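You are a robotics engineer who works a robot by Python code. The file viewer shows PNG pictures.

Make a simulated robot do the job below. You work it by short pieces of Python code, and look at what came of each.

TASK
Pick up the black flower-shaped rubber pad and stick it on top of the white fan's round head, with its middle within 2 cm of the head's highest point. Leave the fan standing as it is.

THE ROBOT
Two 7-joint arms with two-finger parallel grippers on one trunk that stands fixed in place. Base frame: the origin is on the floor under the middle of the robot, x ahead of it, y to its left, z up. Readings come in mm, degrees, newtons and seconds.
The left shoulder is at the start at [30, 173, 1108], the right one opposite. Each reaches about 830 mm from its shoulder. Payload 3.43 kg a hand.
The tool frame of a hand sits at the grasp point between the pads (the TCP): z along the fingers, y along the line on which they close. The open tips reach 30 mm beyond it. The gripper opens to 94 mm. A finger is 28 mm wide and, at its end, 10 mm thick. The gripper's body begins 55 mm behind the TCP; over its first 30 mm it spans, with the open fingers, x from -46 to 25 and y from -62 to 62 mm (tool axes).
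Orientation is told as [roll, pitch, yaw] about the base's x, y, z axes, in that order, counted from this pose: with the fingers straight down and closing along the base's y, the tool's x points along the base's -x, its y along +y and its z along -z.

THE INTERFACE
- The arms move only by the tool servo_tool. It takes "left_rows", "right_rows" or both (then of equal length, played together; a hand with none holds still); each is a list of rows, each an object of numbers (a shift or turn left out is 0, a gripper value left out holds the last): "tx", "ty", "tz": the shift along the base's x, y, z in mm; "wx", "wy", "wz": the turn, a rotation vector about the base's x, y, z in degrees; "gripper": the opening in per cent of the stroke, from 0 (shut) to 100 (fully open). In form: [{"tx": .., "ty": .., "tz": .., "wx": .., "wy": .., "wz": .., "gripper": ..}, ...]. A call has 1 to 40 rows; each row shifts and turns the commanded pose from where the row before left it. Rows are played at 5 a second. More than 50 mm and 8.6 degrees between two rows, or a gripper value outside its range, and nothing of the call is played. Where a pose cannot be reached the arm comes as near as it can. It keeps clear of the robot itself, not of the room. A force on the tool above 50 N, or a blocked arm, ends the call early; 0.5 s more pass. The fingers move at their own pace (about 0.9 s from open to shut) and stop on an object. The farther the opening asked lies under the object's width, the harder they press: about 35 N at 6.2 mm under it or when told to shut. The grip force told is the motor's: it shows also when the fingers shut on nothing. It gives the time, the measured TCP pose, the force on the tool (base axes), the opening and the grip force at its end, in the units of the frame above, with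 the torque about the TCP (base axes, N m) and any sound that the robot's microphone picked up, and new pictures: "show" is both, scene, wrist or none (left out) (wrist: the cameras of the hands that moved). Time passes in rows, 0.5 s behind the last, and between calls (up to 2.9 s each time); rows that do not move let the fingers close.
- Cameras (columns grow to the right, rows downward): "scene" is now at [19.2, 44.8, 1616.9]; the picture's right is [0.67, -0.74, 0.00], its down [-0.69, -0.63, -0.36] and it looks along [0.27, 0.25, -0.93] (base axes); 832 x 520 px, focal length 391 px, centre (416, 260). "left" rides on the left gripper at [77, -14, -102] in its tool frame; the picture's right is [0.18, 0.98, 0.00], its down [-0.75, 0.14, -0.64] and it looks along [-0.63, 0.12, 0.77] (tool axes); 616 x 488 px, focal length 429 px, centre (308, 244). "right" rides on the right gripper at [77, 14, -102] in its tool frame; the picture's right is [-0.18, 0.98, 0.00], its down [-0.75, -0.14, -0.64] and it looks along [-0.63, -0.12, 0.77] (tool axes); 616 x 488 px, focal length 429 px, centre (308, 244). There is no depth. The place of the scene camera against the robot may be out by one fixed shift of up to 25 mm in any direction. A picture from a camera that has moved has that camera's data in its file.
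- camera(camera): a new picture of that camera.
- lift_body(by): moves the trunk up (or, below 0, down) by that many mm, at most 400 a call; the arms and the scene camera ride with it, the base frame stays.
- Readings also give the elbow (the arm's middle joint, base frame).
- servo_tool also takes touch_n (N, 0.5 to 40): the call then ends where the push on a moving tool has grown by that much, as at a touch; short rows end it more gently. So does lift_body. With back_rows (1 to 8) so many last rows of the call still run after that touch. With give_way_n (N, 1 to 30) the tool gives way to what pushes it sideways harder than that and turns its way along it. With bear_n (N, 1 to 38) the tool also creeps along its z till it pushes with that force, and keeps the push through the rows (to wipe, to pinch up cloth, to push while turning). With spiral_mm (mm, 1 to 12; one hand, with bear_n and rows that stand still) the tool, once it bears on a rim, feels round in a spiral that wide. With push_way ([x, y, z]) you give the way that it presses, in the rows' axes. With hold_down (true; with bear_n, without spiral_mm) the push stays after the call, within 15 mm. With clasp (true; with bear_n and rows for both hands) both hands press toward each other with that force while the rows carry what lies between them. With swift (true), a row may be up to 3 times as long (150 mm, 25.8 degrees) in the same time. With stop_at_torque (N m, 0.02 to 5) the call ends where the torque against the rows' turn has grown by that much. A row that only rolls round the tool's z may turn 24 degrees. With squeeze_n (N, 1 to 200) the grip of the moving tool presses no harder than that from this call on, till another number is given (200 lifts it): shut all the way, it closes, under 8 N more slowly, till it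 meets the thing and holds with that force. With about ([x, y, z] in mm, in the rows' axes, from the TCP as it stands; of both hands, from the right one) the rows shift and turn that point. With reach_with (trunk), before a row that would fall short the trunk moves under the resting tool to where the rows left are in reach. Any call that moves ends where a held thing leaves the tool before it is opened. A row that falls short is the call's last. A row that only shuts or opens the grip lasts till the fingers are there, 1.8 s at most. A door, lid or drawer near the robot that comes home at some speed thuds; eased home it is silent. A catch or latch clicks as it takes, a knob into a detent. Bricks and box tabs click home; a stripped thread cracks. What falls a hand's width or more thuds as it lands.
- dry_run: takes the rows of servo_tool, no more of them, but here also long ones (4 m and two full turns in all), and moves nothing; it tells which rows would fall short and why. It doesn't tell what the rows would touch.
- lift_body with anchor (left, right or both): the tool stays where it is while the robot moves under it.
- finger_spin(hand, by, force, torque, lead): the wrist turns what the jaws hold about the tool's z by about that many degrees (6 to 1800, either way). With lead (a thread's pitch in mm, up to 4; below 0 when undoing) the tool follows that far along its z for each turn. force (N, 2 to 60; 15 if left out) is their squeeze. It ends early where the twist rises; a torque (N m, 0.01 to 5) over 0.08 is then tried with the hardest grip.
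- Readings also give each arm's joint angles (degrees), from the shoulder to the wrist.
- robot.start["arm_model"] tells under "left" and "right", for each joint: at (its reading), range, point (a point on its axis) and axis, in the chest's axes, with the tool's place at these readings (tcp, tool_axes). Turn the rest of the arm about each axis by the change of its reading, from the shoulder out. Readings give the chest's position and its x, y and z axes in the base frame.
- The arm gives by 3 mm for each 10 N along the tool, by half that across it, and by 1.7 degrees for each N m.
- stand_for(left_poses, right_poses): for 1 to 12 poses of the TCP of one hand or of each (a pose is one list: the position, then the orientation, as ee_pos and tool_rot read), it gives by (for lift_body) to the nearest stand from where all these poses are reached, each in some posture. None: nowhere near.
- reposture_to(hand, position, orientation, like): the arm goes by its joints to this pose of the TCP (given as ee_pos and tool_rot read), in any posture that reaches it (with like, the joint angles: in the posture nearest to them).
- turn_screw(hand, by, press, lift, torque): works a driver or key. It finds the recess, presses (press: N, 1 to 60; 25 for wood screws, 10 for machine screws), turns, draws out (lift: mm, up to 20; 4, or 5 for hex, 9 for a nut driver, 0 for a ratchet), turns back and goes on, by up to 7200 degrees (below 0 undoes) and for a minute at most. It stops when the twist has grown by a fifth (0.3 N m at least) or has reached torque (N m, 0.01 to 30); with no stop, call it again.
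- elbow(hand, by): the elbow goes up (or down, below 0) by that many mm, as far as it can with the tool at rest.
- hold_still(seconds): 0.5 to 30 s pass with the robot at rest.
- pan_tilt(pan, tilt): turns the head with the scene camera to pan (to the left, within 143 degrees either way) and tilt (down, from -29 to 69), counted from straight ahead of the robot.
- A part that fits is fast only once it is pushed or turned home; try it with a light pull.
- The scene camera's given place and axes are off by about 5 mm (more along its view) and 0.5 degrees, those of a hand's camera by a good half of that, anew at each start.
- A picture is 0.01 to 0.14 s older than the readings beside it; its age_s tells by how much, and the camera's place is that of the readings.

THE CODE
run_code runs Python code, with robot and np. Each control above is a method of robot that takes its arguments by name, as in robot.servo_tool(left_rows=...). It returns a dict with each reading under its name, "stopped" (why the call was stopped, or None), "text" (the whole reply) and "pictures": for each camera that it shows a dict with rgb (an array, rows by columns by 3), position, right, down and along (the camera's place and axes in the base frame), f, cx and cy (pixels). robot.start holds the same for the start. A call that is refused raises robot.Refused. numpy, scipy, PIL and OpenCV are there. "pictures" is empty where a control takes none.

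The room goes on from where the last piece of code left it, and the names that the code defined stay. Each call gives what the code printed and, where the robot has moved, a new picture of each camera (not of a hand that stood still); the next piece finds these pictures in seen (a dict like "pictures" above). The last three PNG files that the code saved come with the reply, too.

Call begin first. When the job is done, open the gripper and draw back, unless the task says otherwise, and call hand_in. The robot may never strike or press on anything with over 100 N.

Request:
begin()

```text
The code runs in /workdir/runs/start0.
clock: 0.0
left_ee_pos: [147.0, 526.7, 1135.1]
left_tool_rot: [0.1, 0.0, 0.0]
left_wrist_force: [0.9, 0.3, -1.2]
left_wrist_torque: [0.03, 0.01, 0.0]
left_finger_gap: 93.9
left_grip_force: 0.1
left_joint angles: [58.8, -10.2, -5.1, 103.8, -10.3, 68.4, -61.8]
left_elbow: [17.3, 269.3, 1415.0]
right_ee_pos: [427.8, 36.2, 1054.0]
right_tool_rot: [0.0, 0.0, 0.0]
right_wrist_force: [0.3, -0.2, -0.2]
right_wrist_torque: [0.0, -0.01, 0.05]
right_finger_gap: 94.2
right_grip_force: 0.0
right_joint angles: [-36.6, 36.8, -6.5, 94.3, -15.2, 60.5, 39.8]
right_elbow: [211.0, -132.8, 1373.8]
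trunk travel left (down, up): [-225.0, 185.0]
chest position: [0.4, 0.2, 1109.1]
chest axes: [[1.0, 0.0, 0.0], [0.0, 1.0, 0.0], [0.0, 0.0, 1.0]]
head pan, tilt: [42.4, 68.6]
at 0 s; pictures: scene, right, left
```

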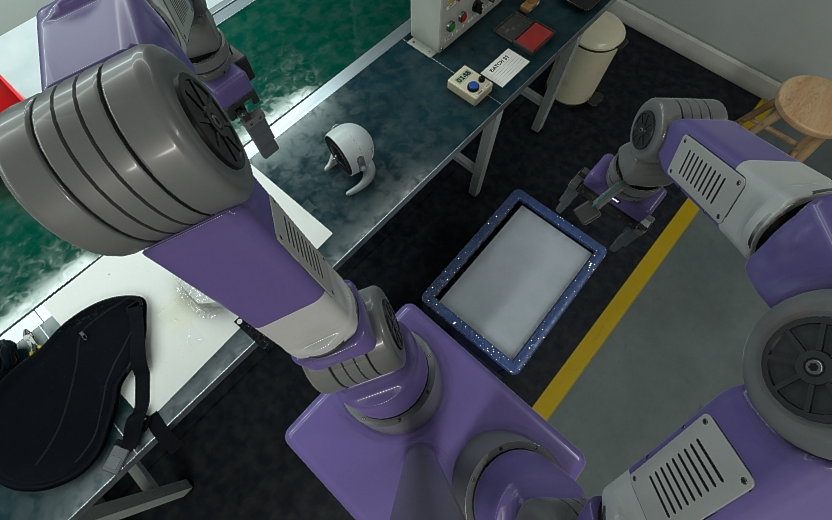

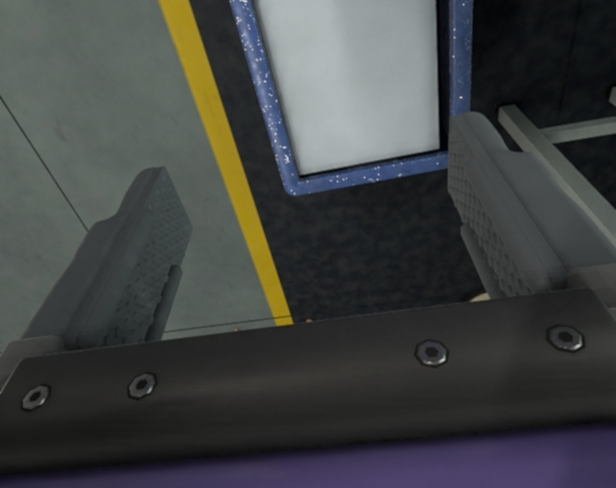

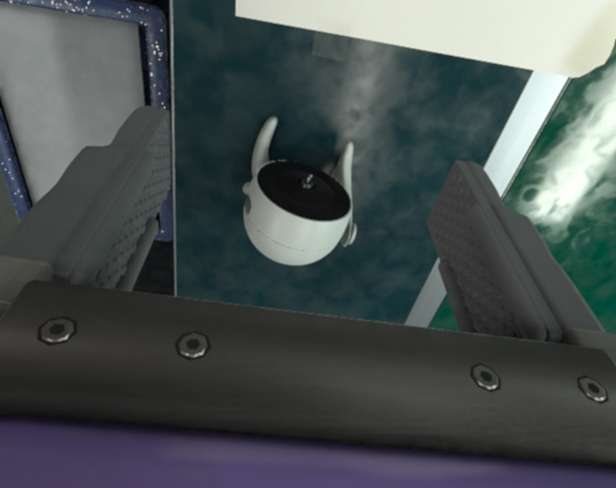

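```python
from PIL import Image
import numpy as np
print(robot.start.keys())
P=robot.start['pictures']
for k,v in P.items():
    print(k,{a:(b if a!='rgb' else b.shape) for a,b in v.items()})
print(robot.start['arm_model'])
im=Image.fromarray(P['scene']['rgb'])
im.crop((150,240,330,400)).resize((900,800),Image.LANCZOS).save('a.png')
im.crop((290,100,410,220)).resize((840,840),Image.LANCZOS).save('b.png')
```

```text
dict_keys(['stopped', 'text', 'clock', 'left_ee_pos', 'left_tool_rot', 'left_wrist_force', 'left_wrist_torque', 'left_finger_gap', 'left_grip_force', 'left_joint angles', 'left_elbow', 'right_ee_pos', 'right_tool_rot', 'right_wrist_force', 'right_wrist_torque', 'right_finger_gap', 'right_grip_force', 'right_joint angles', 'right_elbow', 'trunk travel left (down, up)', 'chest position', 'chest axes', 'head pan, tilt', 'pictures', 'arm_model'])
scene {'position': array([  19.2,   44.8, 1616.9]), 'right': array([ 0.6741, -0.7387,  0.    ]), 'down': array([-0.6877, -0.6276, -0.3649]), 'along': array([ 0.2696,  0.246 , -0.931 ]), 'f': 390.9, 'cx': 416.0, 'cy': 260.0, 'age_s': 0.019, 'rgb': (520, 832, 3)}
right {'position': array([ 352.4,   50.3, 1153.7]), 'right': array([1.839e-01, 9.829e-01, 1.000e-04]), 'down': array([ 0.7543, -0.1413,  0.6412]), 'along': array([ 0.6303, -0.1178, -0.7674]), 'f': 429.4, 'cx': 308.0, 'cy': 244.0, 'age_s': 0.025, 'rgb': (488, 616, 3)}
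left {'position': array([  69.1,  510.8, 1237.8]), 'right': array([-0.1839,  0.9829, -0.0014]), 'down': array([0.7532, 0.1418, 0.6423]), 'along': array([ 0.6316,  0.117 , -0.7665]), 'f': 429.4, 'cx': 308.0, 'cy': 244.0, 'age_s': 0.022, 'rgb': (488, 616, 3)}
{'left': {'at': [58.83, -10.19, -5.14, 103.85, -10.27, 68.43, -61.77], 'range': [[-129.0, 129.0], [-84.0, 118.0], [-147.0, 147.0], [2.0, 147.0], [-164.0, 164.0], [-115.0, 115.0], [-172.0, 172.0]], 'point': [[30.0, 119.2, -148.5], [30.0, 173.4, 0.0], [21.1, 192.3, 94.4], [15.8, 268.1, 309.9], [58.2, 360.4, 307.4], [147.2, 526.2, 233.0], [147.2, 526.2, 163.0]], 'axis': [[0.0, 0.3429, 0.9394], [-0.8557, 0.4862, -0.1775], [0.0916, -0.1953, -0.9765], [-0.8979, 0.4078, -0.1658], [-0.44, -0.8193, 0.3677], [-0.881, 0.4731, 0.0], [0.0, 0.0, 1.0]], 'slides': [False, False, False, False, False, False, False], 'tcp': [147.2, 526.2, 28.0], 'tool_axes': [[-1.0, 0.0001, 0.0], [0.0001, 1.0, 0.0], [0.0, 0.0, -1.0]]}, 'right': {'at': [-36.56, 36.79, -6.51, 94.31, -15.19, 60.5, 39.83], 'range': [[-129.0, 129.0], [-84.0, 118.0], [-147.0, 147.0], [2.0, 147.0], [-164.0, 164.0], [-115.0, 115.0], [-172.0, 172.0]], 'point': [[30.0, -119.2, -148.5], [30.0, -173.4, 0.0], [76.5, -167.6, 84.6], [210.2, -133.9, 266.8], [292.7, -77.2, 249.7], [428.0, 35.7, 150.1], [428.0, 35.7, 80.1]], 'axis': [[0.0, 0.3429, -0.9394], [-0.5957, 0.7545, 0.2754], [0.481, 0.0605, 0.8746], [-0.519, 0.8237, 0.2284], [0.6684, 0.5576, -0.4922], [-0.6405, 0.768, 0.0003], [0.0, 0.0004, -1.0]], 'slides': [False, False, False, False, False, False, False], 'tcp': [428.0, 35.7, -54.9], 'tool_axes': [[-1.0, 0.0, 0.0], [0.0, 1.0, 0.0003], [0.0, 0.0004, -1.0]]}}
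at 0 s; pictures: a.png, b.png
```

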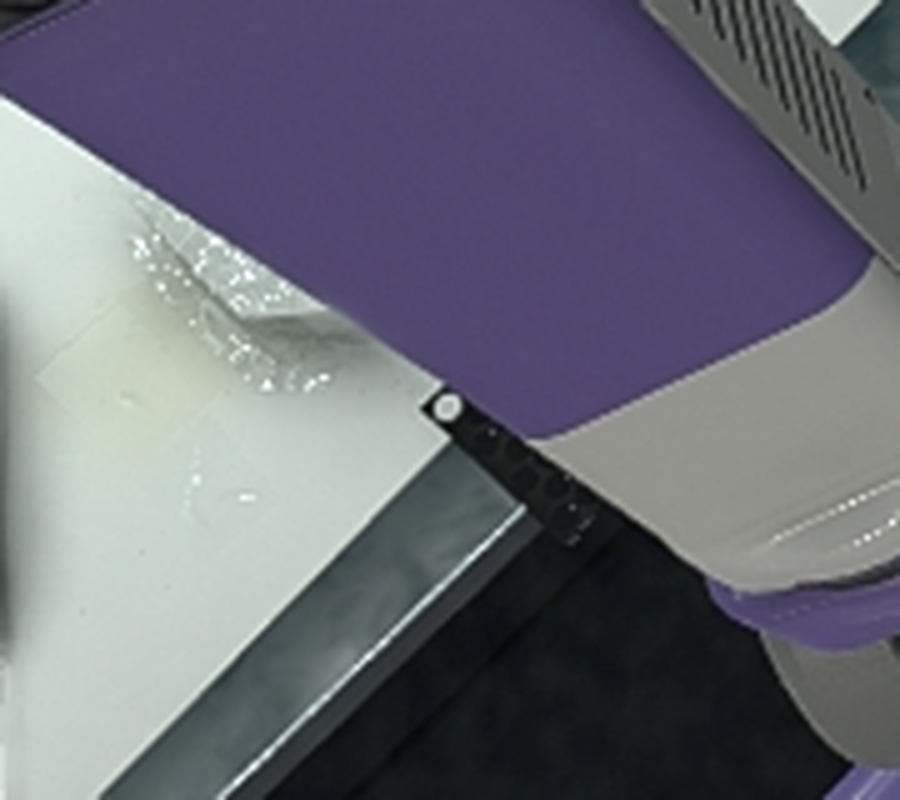

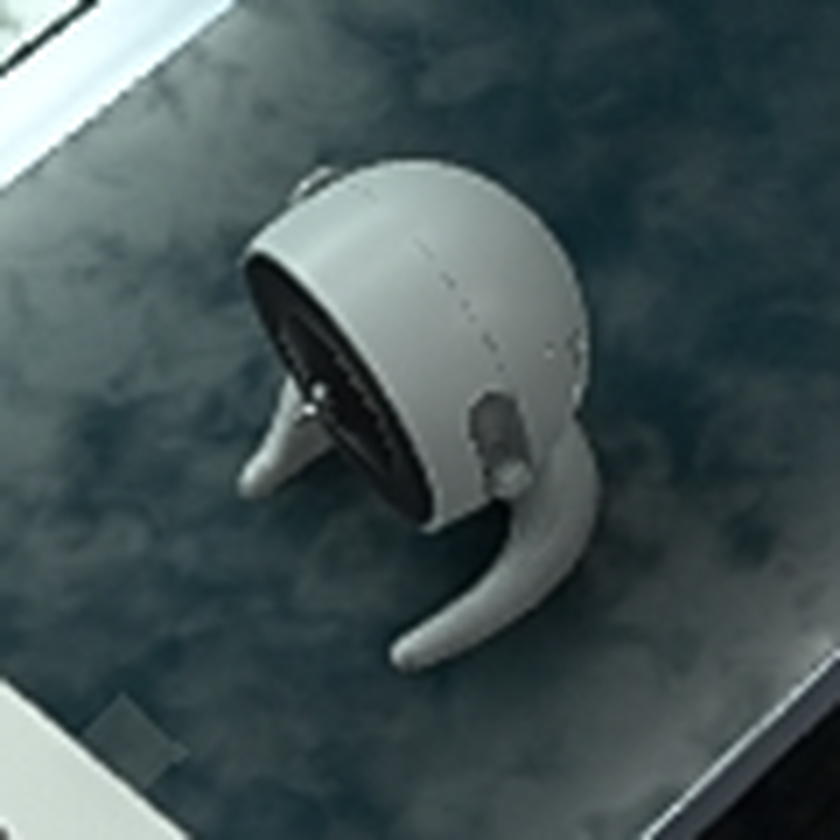

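```python
from scipy.spatial.transform import Rotation as Rot
def ray(c,u,v):
    d=np.array(c['along'])+np.array(c['right'])*(u-c['cx'])/c['f']+np.array(c['down'])*(v-c['cy'])/c['f']
    return np.array(c['position'],float),d/np.linalg.norm(d)
def onz(c,u,v,z):
    p,d=ray(c,u,v); return p+d*(z-p[2])/d[2]
def tri(obs):
    A=np.zeros((3,3));b=np.zeros(3)
    rs=[ray(*o) for o in obs]
    for p,d in rs:
        M=np.eye(3)-np.outer(d,d);A+=M;b+=M@p
    X=np.linalg.solve(A,b)
    return X,[float(np.linalg.norm(np.cross(X-p,d))) for p,d in rs]
def proj(c,X):
    q=np.array(X,float)-c['position']; z=q@c['along']
    return np.array([c['cx']+c['f']*(q@c['right'])/z,c['cy']+c['f']*(q@c['down'])/z])
def crop(c,box,s,name):
    im=Image.fromarray(c['rgb']).crop(box); im.resize((im.width*s,im.height*s),Image.LANCZOS).save(name)
np.set_printoptions(precision=1,suppress=True)
S0,L0=P['scene'],P['left']
print('hub',tri([(S0,335,157),(L0,309,182)]))
print('foot near',tri([(S0,347.5,194),(L0,274,119)]))
print('foot far',tri([(S0,325.5,169),(L0,351,143)]))
print('board corner',tri([(S0,332,233),(L0,236,16)]))
```

```text
hub (array([299.4, 554.6, 861.5]), [1.353087086291295, 1.353087086291399])
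foot near (array([277., 510., 776.]), [1.0207428906819922, 1.0207428906819884])
foot far (array([289.2, 602.6, 777.6]), [1.4073734627183099, 1.4073734627182415])
board corner (array([178.4, 459.7, 778.1]), [0.3054484473340122, 0.3054484473340196])
at 0 s; pictures: none, as the robot has not moved
```

```python
for uv in [(239,321),(265,348),(200,300),(100,380),(332,233),(255,341)]:
    print(uv,onz(S0,*uv,775))
r=robot.pan_tilt(pan=95,tilt=60)
print(r['text'])
```

```text
(239, 321) [-102.6  456.   775. ]
(265, 348) [-101.8  368.9  775. ]
(200, 300) [-131.4  557.7  775. ]
(100, 380) [-373.5  569.9  775. ]
(332, 233) [179.3 461.3 775. ]
(255, 341) [-106.7  396.2  775. ]
clock: 1.6
left_ee_pos: [147.0, 526.7, 1135.1]
left_tool_rot: [0.1, 0.0, 0.0]
left_wrist_force: [-0.7, 0.1, -0.2]
left_wrist_torque: [-0.03, -0.01, -0.01]
left_finger_gap: 93.9
left_grip_force: 0.0
left_joint angles: [58.8, -10.2, -5.1, 103.8, -10.3, 68.4, -61.8]
left_elbow: [17.3, 269.3, 1415.0]
right_ee_pos: [427.8, 36.3, 1054.1]
right_tool_rot: [0.0, 0.0, 0.0]
right_wrist_force: [-0.3, 0.0, -0.1]
right_wrist_torque: [-0.02, 0.0, 0.0]
right_finger_gap: 94.2
right_grip_force: 0.1
right_joint angles: [-36.6, 36.8, -6.5, 94.3, -15.2, 60.5, 39.8]
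right_elbow: [211.0, -132.8, 1373.8]
trunk travel left (down, up): [-225.0, 185.0]
chest position: [0.4, 0.2, 1109.1]
chest axes: [[1.0, 0.0, 0.0], [0.0, 1.0, 0.0], [0.0, 0.0, 1.0]]
head pan, tilt: [95.1, 60.0]
at 2 s; pictures: scene
```

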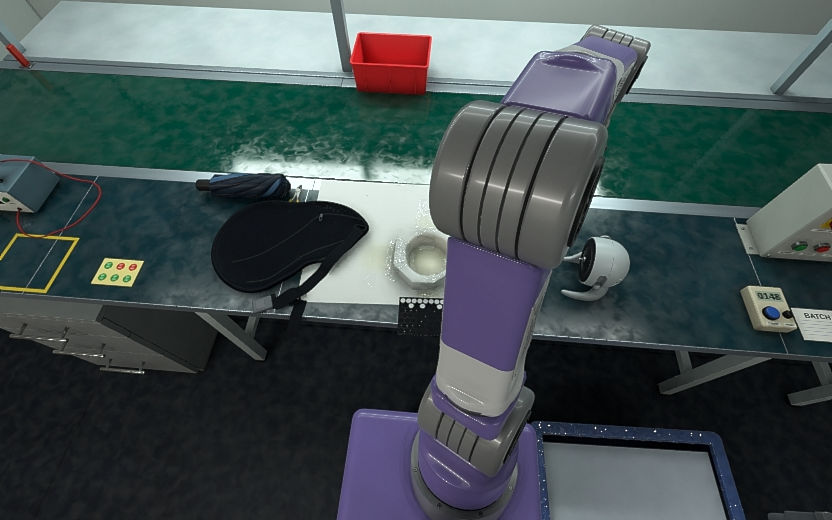

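```python
S1=seen['scene']
crop(S1,(360,200,480,350),7,'a.png')
for uv in [(399,297),(397,334),(440,336),(420,260)]:
    print(uv,onz(S1,*uv,775))
print(tri([(S0,236,321),(S1,399,297)]), tri([(S0,265,349),(S1,397,334)]))
print(robot.dry_run(left_rows=[{'tx':-300,'ty':-60}])['text'])
```

```text
(399, 297) [-112.1  465.9  775. ]
(397, 334) [-106.5  374.   775. ]
(440, 336) [ -8.9 378.  775. ]
(420, 260) [-70.6 572.1 775. ]
(array([-120.4,  506.6,  683.6]), [0.635994412272537, 0.6359944122727214]) (array([-114. ,  400. ,  694.3]), [1.9514695960226083, 1.951469596022515])
every row is in reach
at 2 s; pictures: scene, a.png
```

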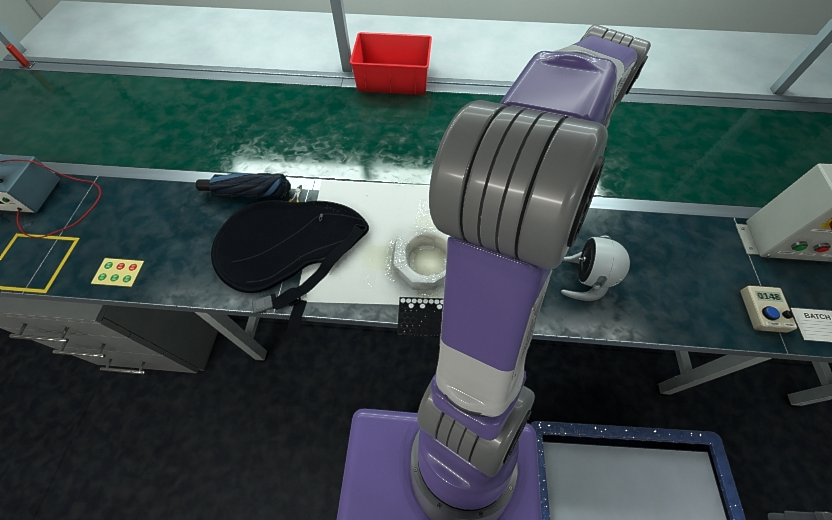

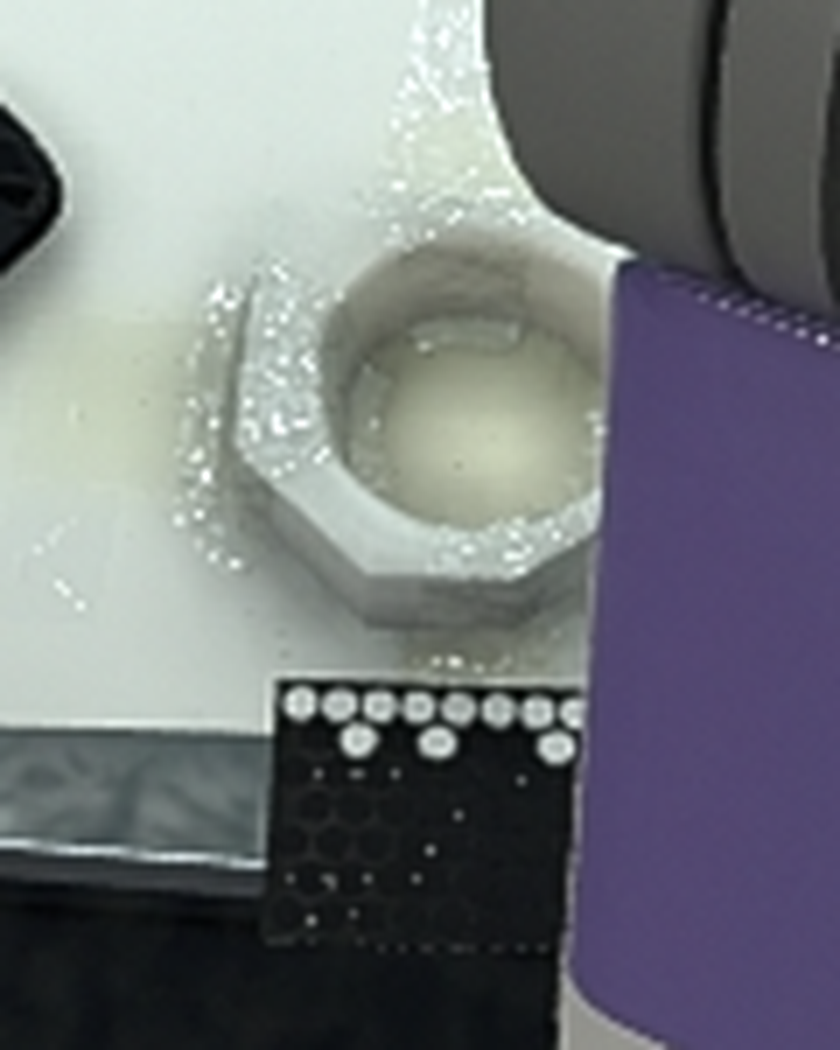

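```python
def rows(d=(0,0,0),w=(0,0,0),n=None,g=None,step=35,wstep=7):
    d=np.array(d,float);w=np.array(w,float)
    if n is None: n=int(max(1,np.ceil(np.linalg.norm(d)/step),np.ceil(np.linalg.norm(w)/wstep)))
    R=[dict(tx=d[0]/n,ty=d[1]/n,tz=d[2]/n,wx=w[0]/n,wy=w[1]/n,wz=w[2]/n) for _ in range(n)]
    R=[{k:float(v) for k,v in r.items()} for r in R]
    if g is not None:
        for r in R: r['gripper']=float(g)
    return R
def brief(r,h='left'):
    print('stopped',r['stopped'],'| t',r['clock'],'pos',r[h+'_ee_pos'],'rot',r[h+'_tool_rot'],'F',r[h+'_wrist_force'],'T',r[h+'_wrist_torque'],'gap',r[h+'_finger_gap'],'grip',r[h+'_grip_force'],'q',r[h+'_joint angles'],'elbow',r[h+'_elbow'],'chest',r['chest position'])
r=robot.servo_tool(left_rows=rows((-300,0,0)))
brief(r)
```

```text
stopped None | t 3.8 pos [-151.2, 526.6, 1137.1] rot [0.1, -0.3, -0.1] F [0.1, -0.3, 0.5] T [-0.01, -0.05, -0.01] gap 93.9 grip 0.1 q [66.8, -7.8, -52.6, 98.1, 4.1, 69.3, -121.1] elbow [-4.5, 275.3, 1414.5] chest [0.3, 0.4, 1108.9]
at 4 s; pictures: scene, left
```

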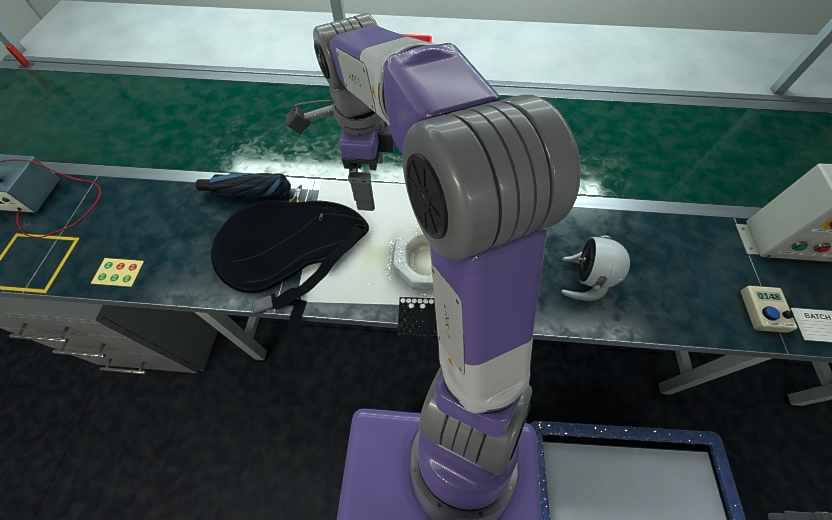

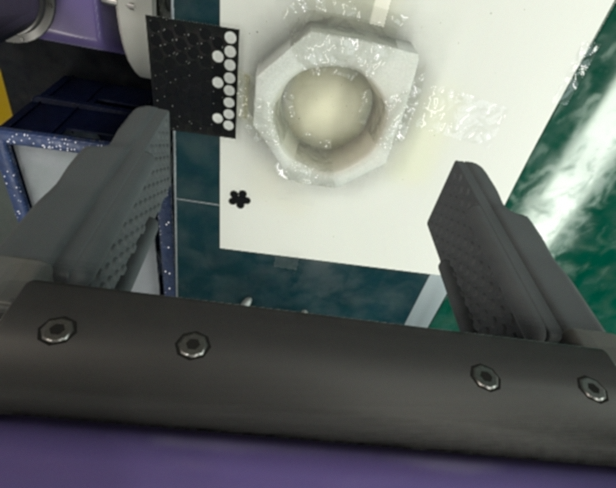

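```python
L1=seen['left']
crop(L1,(209,169,269,229),14,'a.png')
crop(L1,(130,0,430,270),3,'b.png')
print(onz(L1,239.5,199,776))
print('board corner',tri([(S0,332,233),(L0,236,16),(L1,220,248)]))
print('sheet corner',tri([(S1,399,297),(L1,238.5,29)]),tri([(S1,397.5,334),(L1,146,15)]))
for uv in [(239,29),(237,138),(146,15),(256,110),(283,178),(330,185),(388,163)]:
    print(uv,onz(L1,*uv,776),onz(L1,*uv,820))
```

```text
[ 94.6 479.7 776. ]
board corner (array([178.3, 459.5, 780.2]), [0.7554974195032614, 0.8034250018614151, 0.8801653326717123])
sheet corner (array([-110.4,  462.7,  783.6]), [1.0753541778196956, 1.0753541778196898]) (array([-104.6,  373.5,  777.7]), [0.5592854183227542, 0.559285418322669])
(239, 29) [-107.6  462.9  776. ] [-119.2  467.4  820. ]
(237, 138) [  9.7 470.  776. ] [-13.1 473.8 820. ]
(146, 15) [-103.7  373.2  776. ] [-115.6  386.3  820. ]
(256, 110) [-28.  488.2 776. ] [-47.1 490.3 820. ]
(283, 178) [ 53.3 530.4 776. ] [ 26.4 528.5 820. ]
(330, 185) [ 52.6 590.1 776. ] [ 25.7 582.5 820. ]
(388, 163) [  9.2 652.5 776. ] [-13.5 639.  820. ]
at 4 s; pictures: a.png, b.png
```

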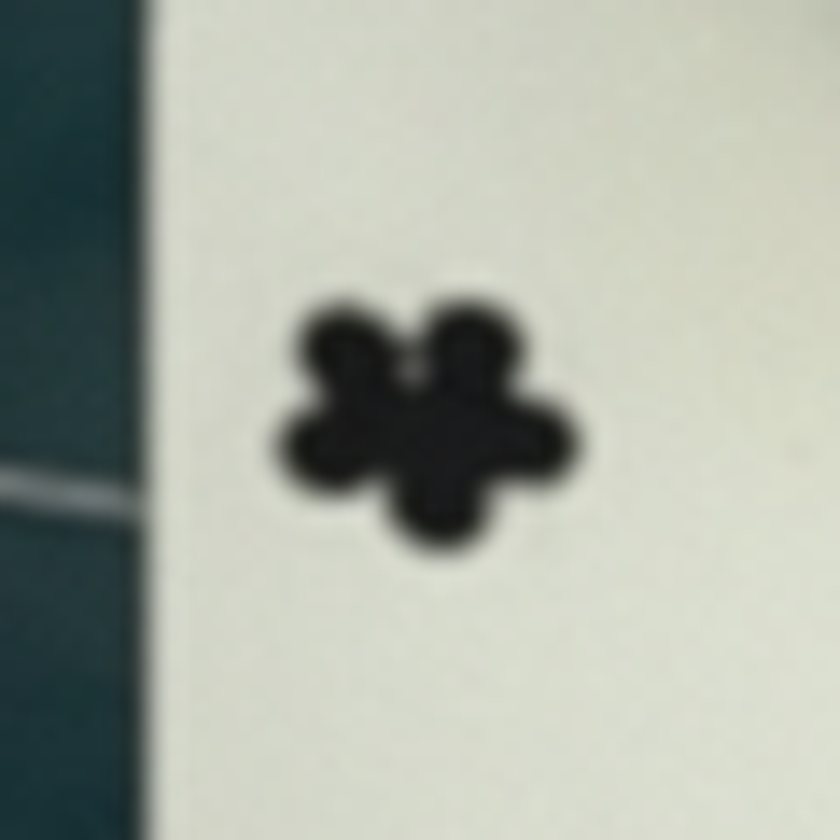

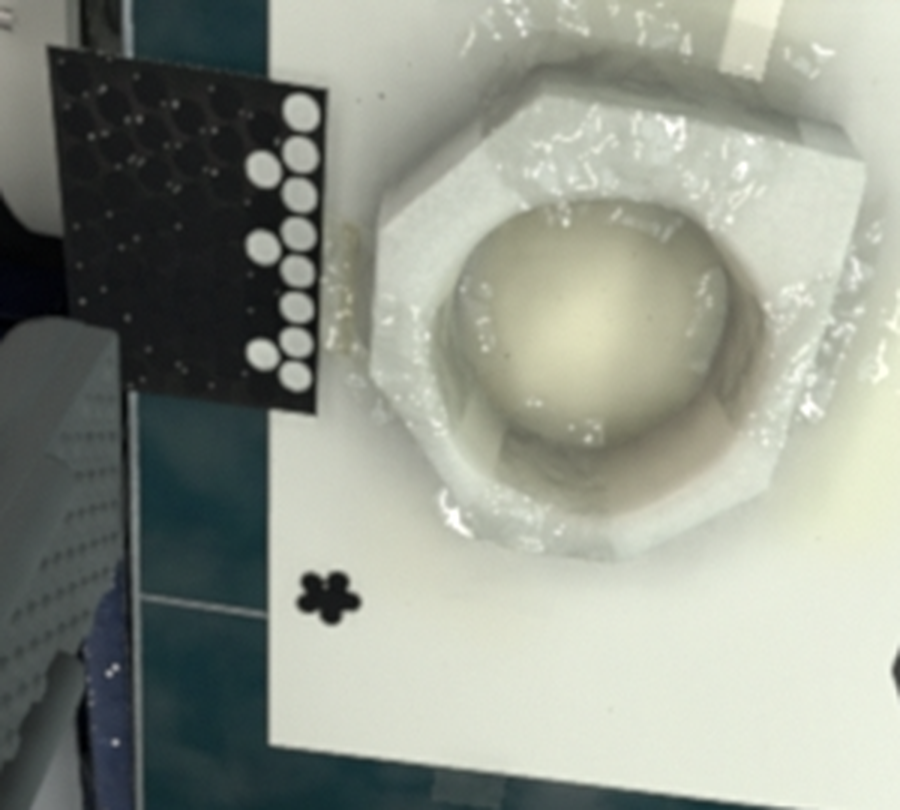

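```python
def goto(p,r_,w=(0,0,0),**kw):
    d=np.array(p,float)-np.array(r_['left_ee_pos'])
    g=kw.pop('g',None); step=kw.pop('step',35)
    return robot.servo_tool(left_rows=rows(d,w,g=g,step=step),**kw)
r=goto((20,480,1137),r)
r=goto((20,480,950),r)
brief(r)
```

```text
stopped None | t 7.1 pos [19.7, 480.8, 950.1] rot [-0.1, 0.0, 0.0] F [-0.2, 0.2, -0.6] T [0.01, -0.02, -0.02] gap 93.9 grip 0.0 q [63.6, -1.5, -28.1, 133.5, -0.2, 27.8, -91.7] elbow [27.0, 309.1, 1401.5] chest [0.3, -0.0, 1109.1]
at 7 s; pictures: scene, left
```

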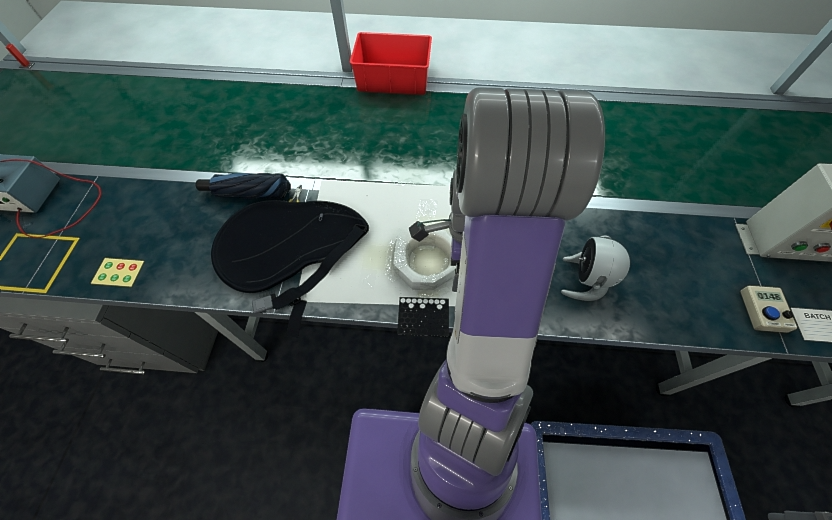

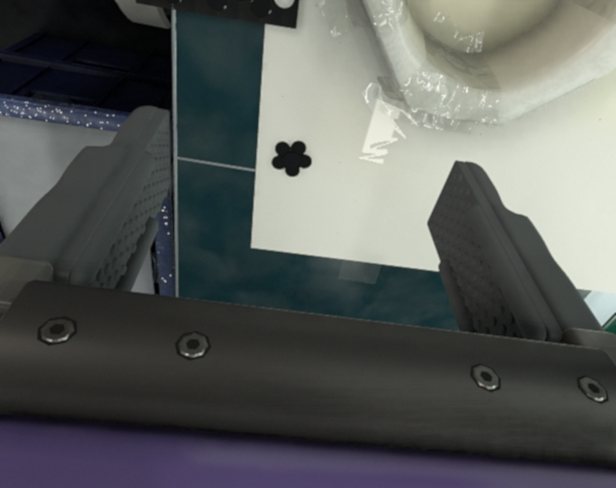

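```python
L2=seen['left']
crop(L2,(262,128,322,188),14,'a.png')
import cv2
def blob(c,u,v,rad=45,thr=90):
    g=c['rgb'].astype(float).mean(2)
    m=(g<thr).astype(np.uint8)
    n,lab,st,ce=cv2.connectedComponentsWithStats(m)
    k=lab[int(v),int(u)]
    return ce[k],st[k],(lab==k)
c1=blob(L1,239,199,thr=110);c2=blob(L2,292,158,thr=110)
print(c1[:2],c2[:2])
print(tri([(L1,*(c1[0]+.5)),(L2,*(c2[0]+.5))]))
print('mat corner',tri([(L0,236,16),(L1,220,248),(L2,251.5,248)]))
r=goto((90,480,880),r)
brief(r)
```

```text
(array([238.8, 198.4]), array([229, 191,  21,  17, 239], dtype=int32)) (array([290.8, 157.4]), array([272, 141,  39,  35, 946], dtype=int32))
(array([ 87. , 480.3, 786.9]), [0.1577761379713607, 0.15777613797130663])
mat corner (array([176.6, 460.7, 783.6]), [0.4392625719166161, 0.5857276034597811, 0.9726212125584912])
stopped None | t 8.2 pos [91.9, 480.3, 878.4] rot [-0.1, 0.1, 0.0] F [-0.4, -0.7, -0.1] T [0.02, -0.02, -0.02] gap 93.9 grip 0.0 q [57.4, 13.2, -22.8, 132.8, 4.6, 15.3, -83.1] elbow [74.5, 369.6, 1361.9] chest [0.3, 0.1, 1109.0]
at 8 s; pictures: scene, left, a.png
```

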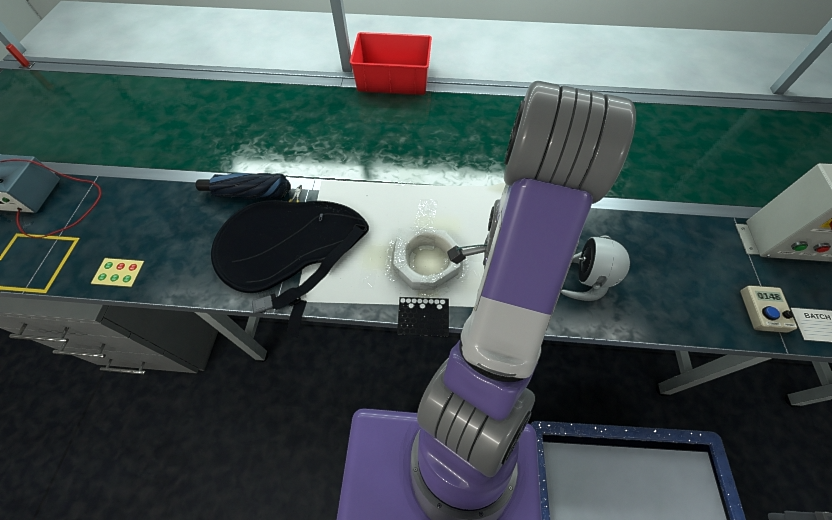

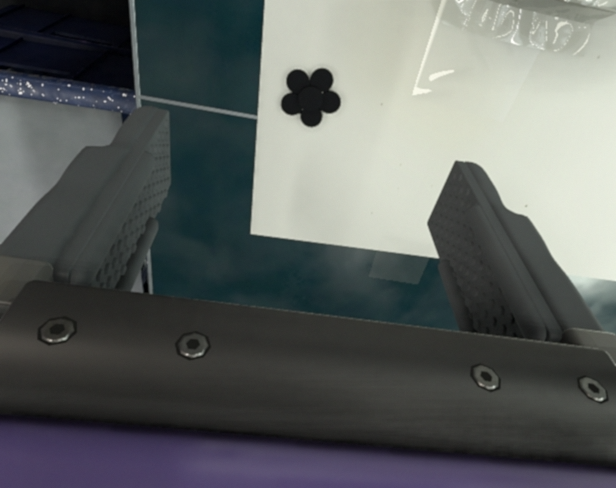

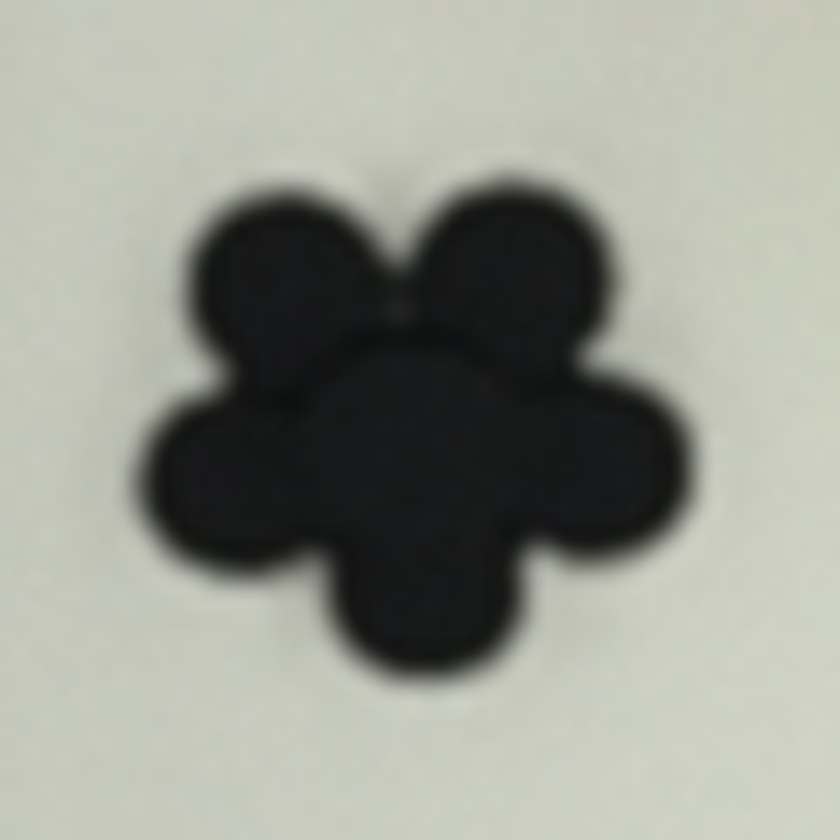

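```python
L3=seen['left']
c3=blob(L3,310,98,thr=110)
print(tri([(L1,*(c1[0])),(L2,*(c2[0])),(L3,*(c3[0]))]),tri([(L2,*(c2[0])),(L3,*(c3[0]))]))
print('mat corner',tri([(L0,236,16),(L1,220,248),(L2,251.5,248),(L3,251,234)]))
def gam(a,g=0.5): return (255*(a/255.)**g).astype(np.uint8)
im=Image.fromarray(gam(L3['rgb'])).crop((270,58,350,138)).resize((880,880),Image.LANCZOS);im.save('a.png')
def ortho(c,cx,cy,z,half,ppm,name=None,g=0.6):
    n=int(2*half*ppm)
    xs=cx+(np.arange(n)-n/2)/ppm; ys=cy-(np.arange(n)-n/2)/ppm
    X,Y=np.meshgrid(xs,ys)
    q=np.stack([X,Y,np.full_like(X,z)],-1)-c['position']
    d=q@c['along']
    u=c['cx']+c['f']*(q@c['right'])/d; v=c['cy']+c['f']*(q@c['down'])/d
    o=cv2.remap(gam(c['rgb'],g),u.astype(np.float32),v.astype(np.float32),cv2.INTER_CUBIC)
    if name: Image.fromarray(o).save(name)
    return o
o=ortho(L3,88,480,784,25,16,'b.png')
```

```text
(array([ 88.2, 479.8, 784.4]), [0.5232632862399067, 0.33833933305638003, 0.2761485490727255]) (array([ 89.1, 480.2, 782.6]), [0.07067863306105085, 0.07067863306096545])
mat corner (array([176.6, 460.8, 783.7]), [0.5487391695999825, 0.7083969902125431, 0.851346200387298, 0.3508431534138593])
at 8 s; pictures: a.png, b.png
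```

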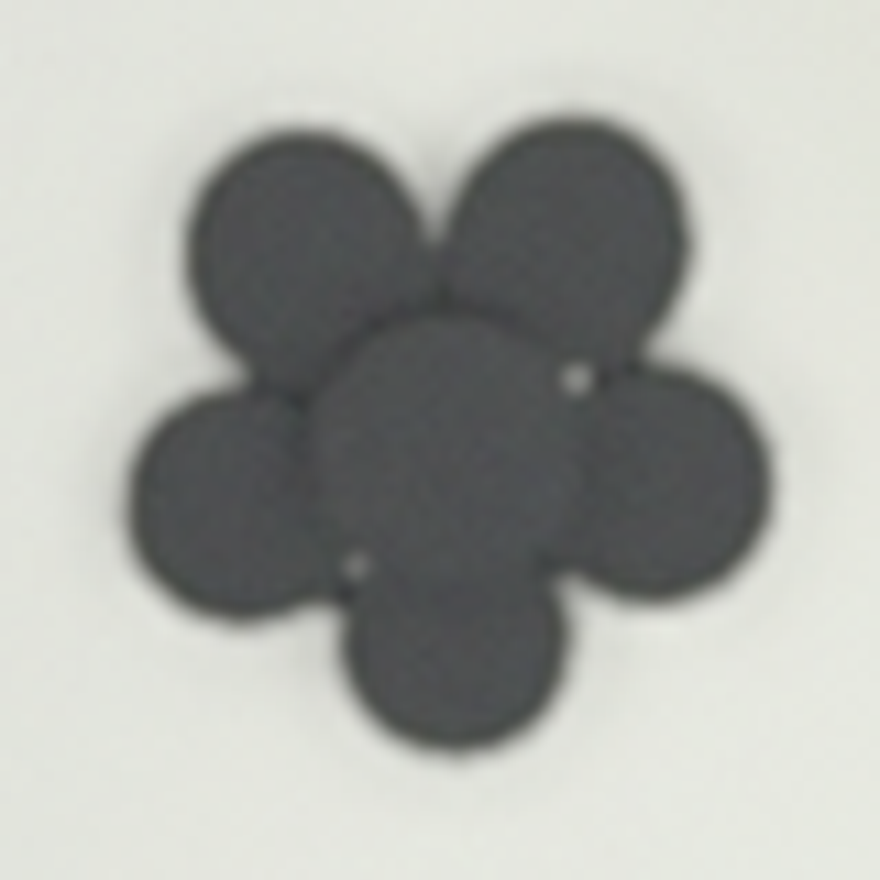

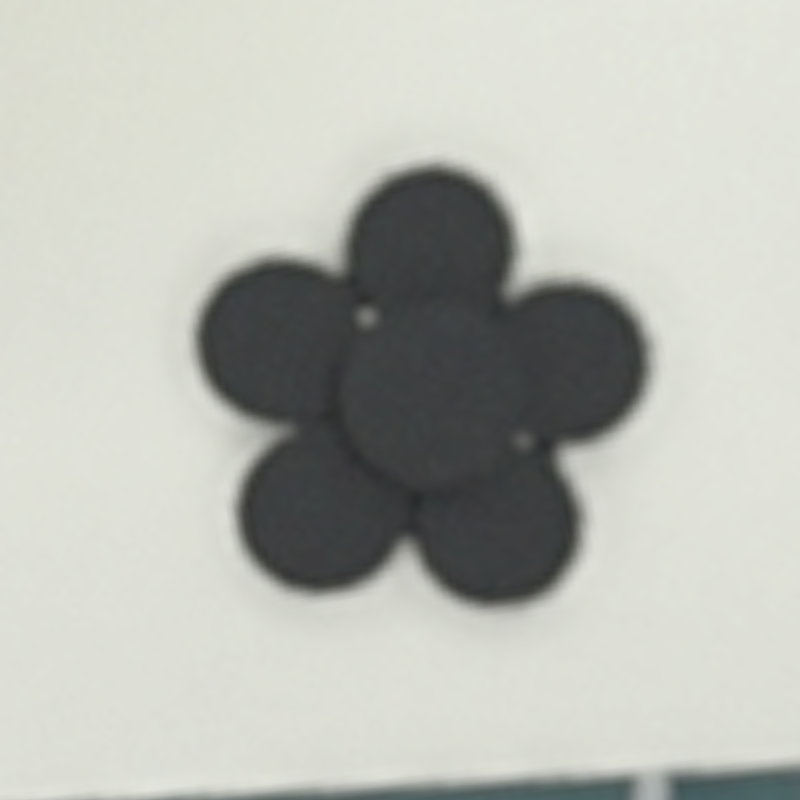

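```python
def Rm(rpy): return Rot.from_euler('xyz',rpy,degrees=True)
def plan(h,r_,p,rpy=None,step=35,wstep=7,g=None,n=None):
    d=np.array(p,float)-np.array(r_[h+'_ee_pos'])
    w=(Rm(rpy)*Rm(r_[h+'_tool_rot']).inv()).as_rotvec(degrees=True) if rpy is not None else (0,0,0)
    return rows(d,w,step=step,wstep=wstep,g=g,n=n)
rr=plan('right',r,(320,330,940),(0,-45,90))
print(len(rr),robot.dry_run(right_rows=rr)['text'])
```

```text
15 every row is in reach
at 8 s; pictures: scene
```

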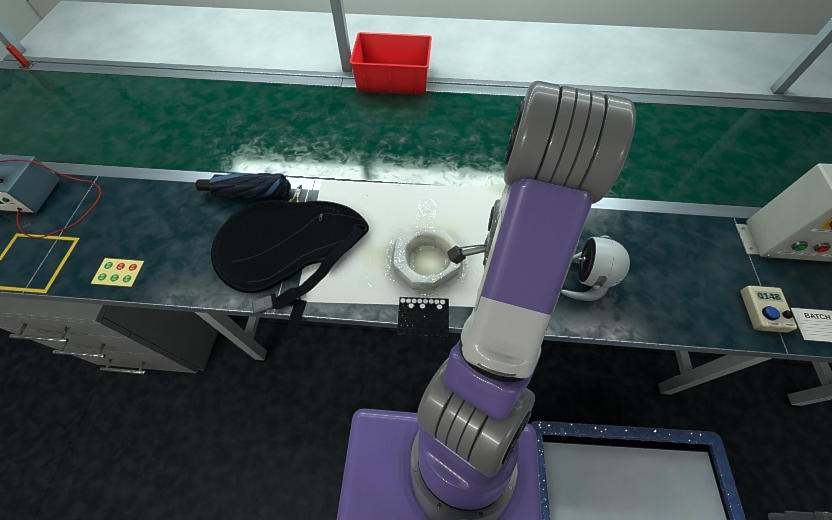

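```python
r=robot.servo_tool(right_rows=rr)
brief(r,'right')
r=robot.pan_tilt(pan=65,tilt=58)
```

```text
stopped None | t 11.7 pos [320.2, 331.5, 939.6] rot [0.0, -45.2, 90.0] F [0.6, -1.4, 0.2] T [0.01, 0.02, 0.05] gap 94.2 grip 0.1 q [-30.0, 65.5, 24.6, 97.7, -43.3, 3.9, -9.5] elbow [287.6, -51.8, 1263.7] chest [0.2, 0.2, 1109.0]
at 13 s; pictures: scene, right
```

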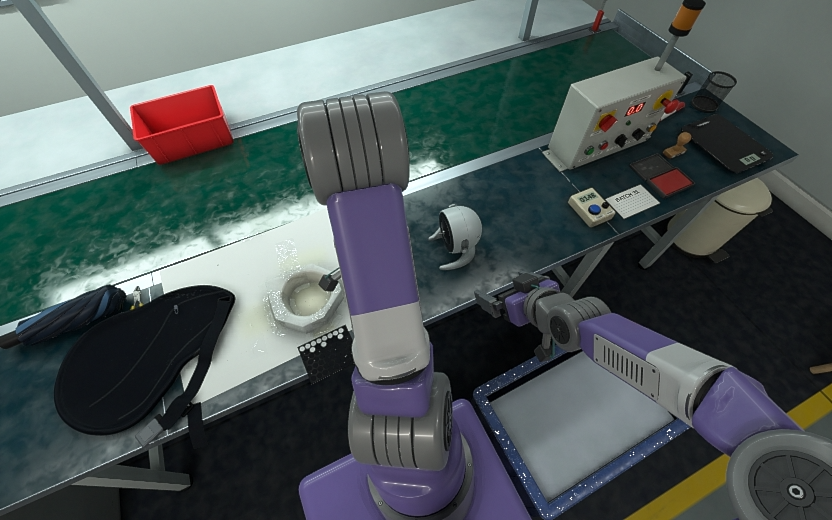

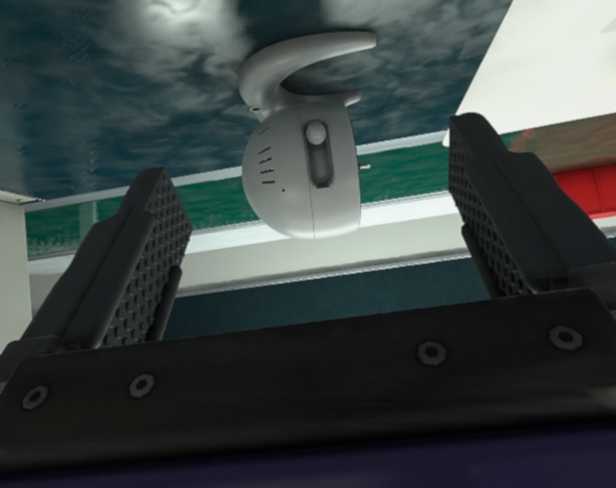

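```python
R1=seen['right'];S2=seen['scene']
print({k:v for k,v in R1.items() if k!='rgb'})
print('hub',tri([(L0,309,182),(R1,366,167)]))
print('foot near',tri([(L0,274,119),(R1,375,40)]))
print('foot far',tri([(L0,351,143),(R1,359,98)]))
def planeview(c,o,ex,ey,half,ppm,name=None,g=0.8,grid=10):
    n=int(2*half*ppm)
    a=(np.arange(n)-n/2)/ppm
    A,B=np.meshgrid(a,-a)
    q=np.array(o,float)+A[...,None]*np.array(ex)+B[...,None]*np.array(ey)-c['position']
    d=q@c['along']
    u=c['cx']+c['f']*(q@c['right'])/d; v=c['cy']+c['f']*(q@c['down'])/d
    im=cv2.remap(gam(c['rgb'],g),u.astype(np.float32),v.astype(np.float32),cv2.INTER_CUBIC)
    if grid:
        ov=im.copy()
        for k in np.arange(-int(half/grid)*grid,half,grid):
            p=int(n/2+k*ppm); col=(255,0,0) if k==0 else (255,255,0)
            cv2.line(ov,(p,0),(p,n),col,1);cv2.line(ov,(0,p),(n,p),col,1)
        im=cv2.addWeighted(ov,.35,im,.65,0)
    if name: Image.fromarray(im).save(name)
    return im
ax=np.array([0.99,-0.135,0]);ax/=np.linalg.norm(ax)
planeview(R1,(340,550,860),ax,(0,0,1),100,4.5,'a.png');
crop(L0,(225,100,385,280),5,'b.png')
```

```text
{'position': array([306.1, 204.3, 956.4]), 'right': array([-1. ,  0.1,  0.1]), 'down': array([0.1, 0.1, 1. ]), 'along': array([ 0.1,  1. , -0.1]), 'f': 429.4, 'cx': 308.0, 'cy': 244.0, 'age_s': 0.038}
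hub (array([293.4, 553.2, 867.5]), [0.7426094312413106, 0.7426094312413886])
foot near (array([273.2, 510.2, 784.8]), [1.2436027632137354, 1.2436027632137903])
foot far (array([285.9, 601. , 786.8]), [2.3123150570341986, 2.312315057034066])
at 13 s; pictures: a.png, b.png
```

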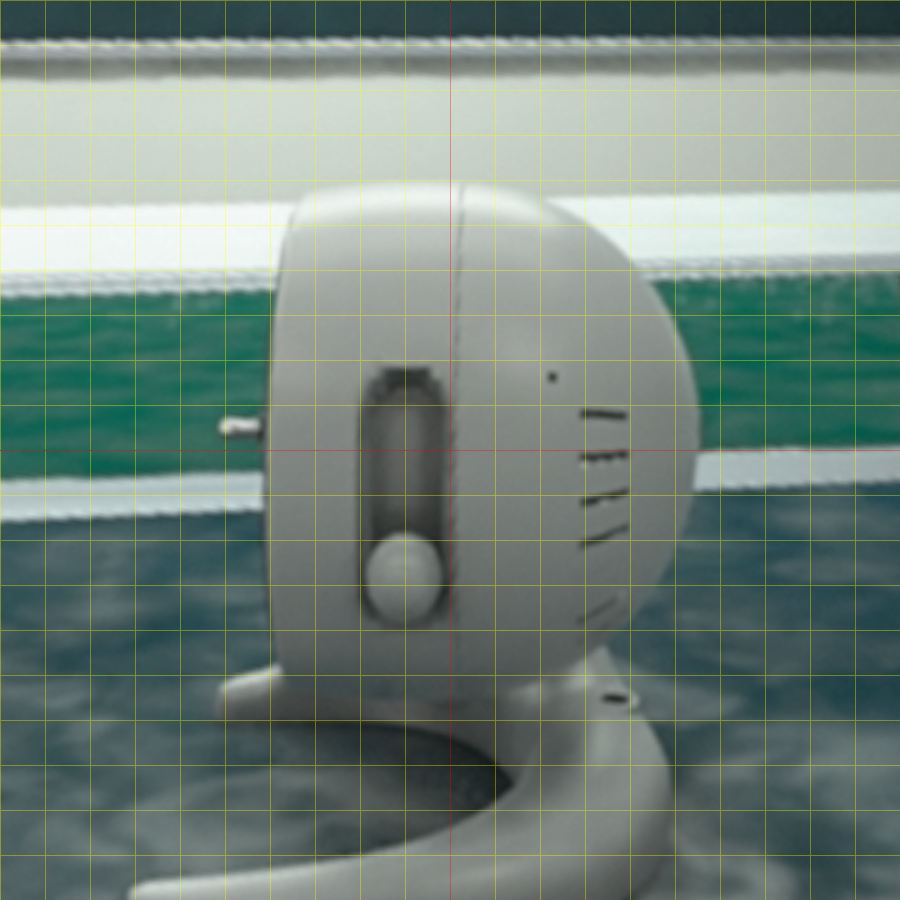

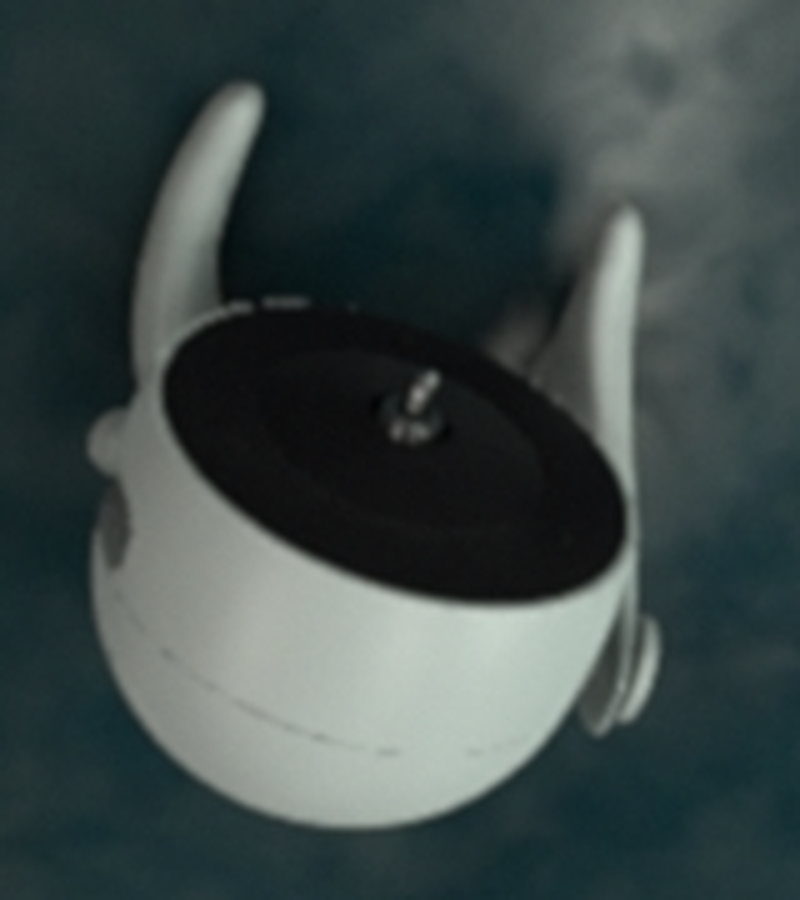

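```python
r=robot.servo_tool(left_rows=plan('left',r,(92,480,1040)))
r=robot.servo_tool(left_rows=plan('left',r,(230,560,1040),n=6),right_rows=plan('right',r,(335,340,890),(0,-50,90),n=6))
brief(r);brief(r,'right')
```

```text
stopped None | t 16.3 pos [230.7, 559.7, 1039.3] rot [-0.1, 0.0, 0.0] F [-0.1, 0.0, -0.2] T [-0.01, 0.0, -0.01] gap 93.9 grip 0.1 q [44.6, 8.2, -14.6, 99.2, -9.9, 55.9, -54.5] elbow [80.9, 341.2, 1382.7] chest [0.2, 0.1, 1109.0]
stopped None | t 16.3 pos [333.1, 338.4, 890.2] rot [-0.1, -49.8, 90.2] F [-0.7, -0.6, 1.3] T [-0.02, 0.02, -0.01] gap 94.2 grip 0.0 q [-26.7, 74.2, 23.9, 93.7, -46.6, -3.4, -12.9] elbow [308.2, -45.8, 1216.6] chest [0.2, 0.1, 1109.0]
at 16 s; pictures: scene, right, left
```

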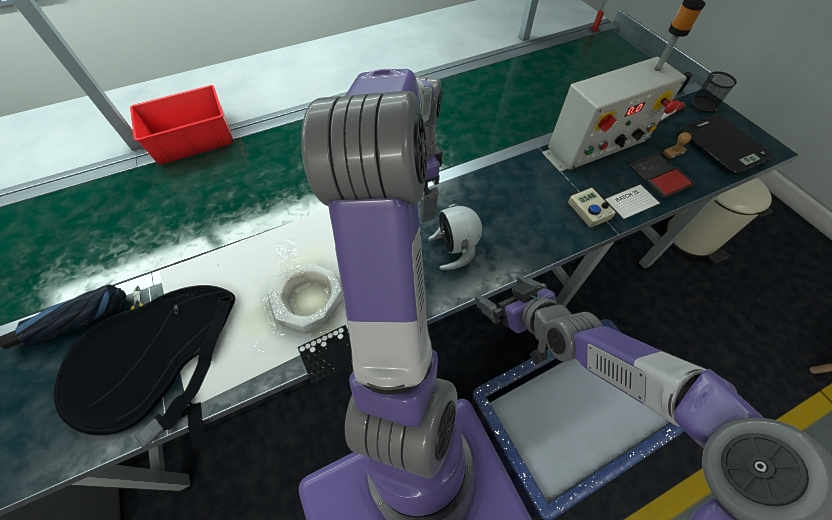

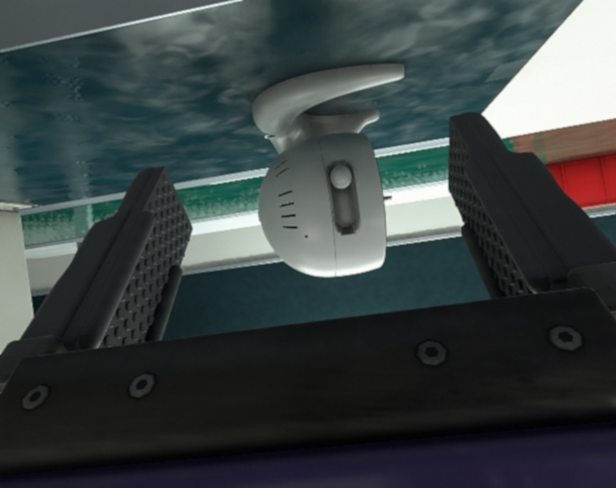

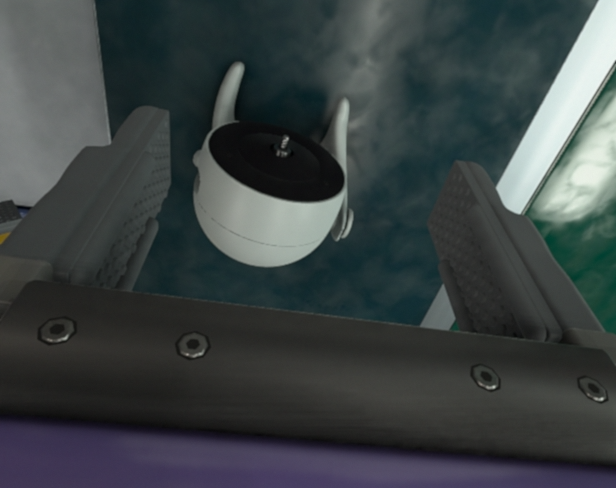

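```python
R2=seen['right'];L4=seen['left']
planeview(R2,(340,548,860),ax,(0,0,1),100,4.5,'a.png');
im=planeview(R2,(340,548,910),ax,(0,0,1),50,10,None,g=1,grid=0).astype(float).mean(2)
for a in range(-36,32,3):
    col=im[:,int(500+a*10)-3:int(500+a*10)+4].mean(1)
    bg=col[300:340].mean()
    i=340+np.argmax(col[340:]>bg+50)
    print(a,round(910+(500-i)/10,1),end=' | ')
r=robot.servo_tool(left_rows=plan('left',r,(330,550,1040),(0,20,0)))
brief(r)
```

```text
-36 916.4 | -33 918.4 | -30 919.0 | -27 919.5 | -24 920.0 | -21 920.3 | -18 920.6 | -15 920.6 | -12 920.8 | -9 920.9 | -6 920.8 | -3 920.9 | 0 920.7 | 3 920.5 | 6 920.4 | 9 920.0 | 12 919.4 | 15 918.7 | 18 918.0 | 21 916.8 | 24 915.5 | 27 913.8 | 30 912.1 | stopped None | t 17.4 pos [329.8, 551.0, 1039.4] rot [0.0, 20.5, 0.1] F [0.7, -1.0, 0.2] T [-0.03, 0.0, -0.05] gap 93.9 grip 0.2 q [31.7, 29.1, -13.0, 72.1, -22.1, 82.2, -36.0] elbow [185.0, 362.5, 1320.6] chest [0.2, 0.3, 1108.9]
at 17 s; pictures: scene, left, a.png
```

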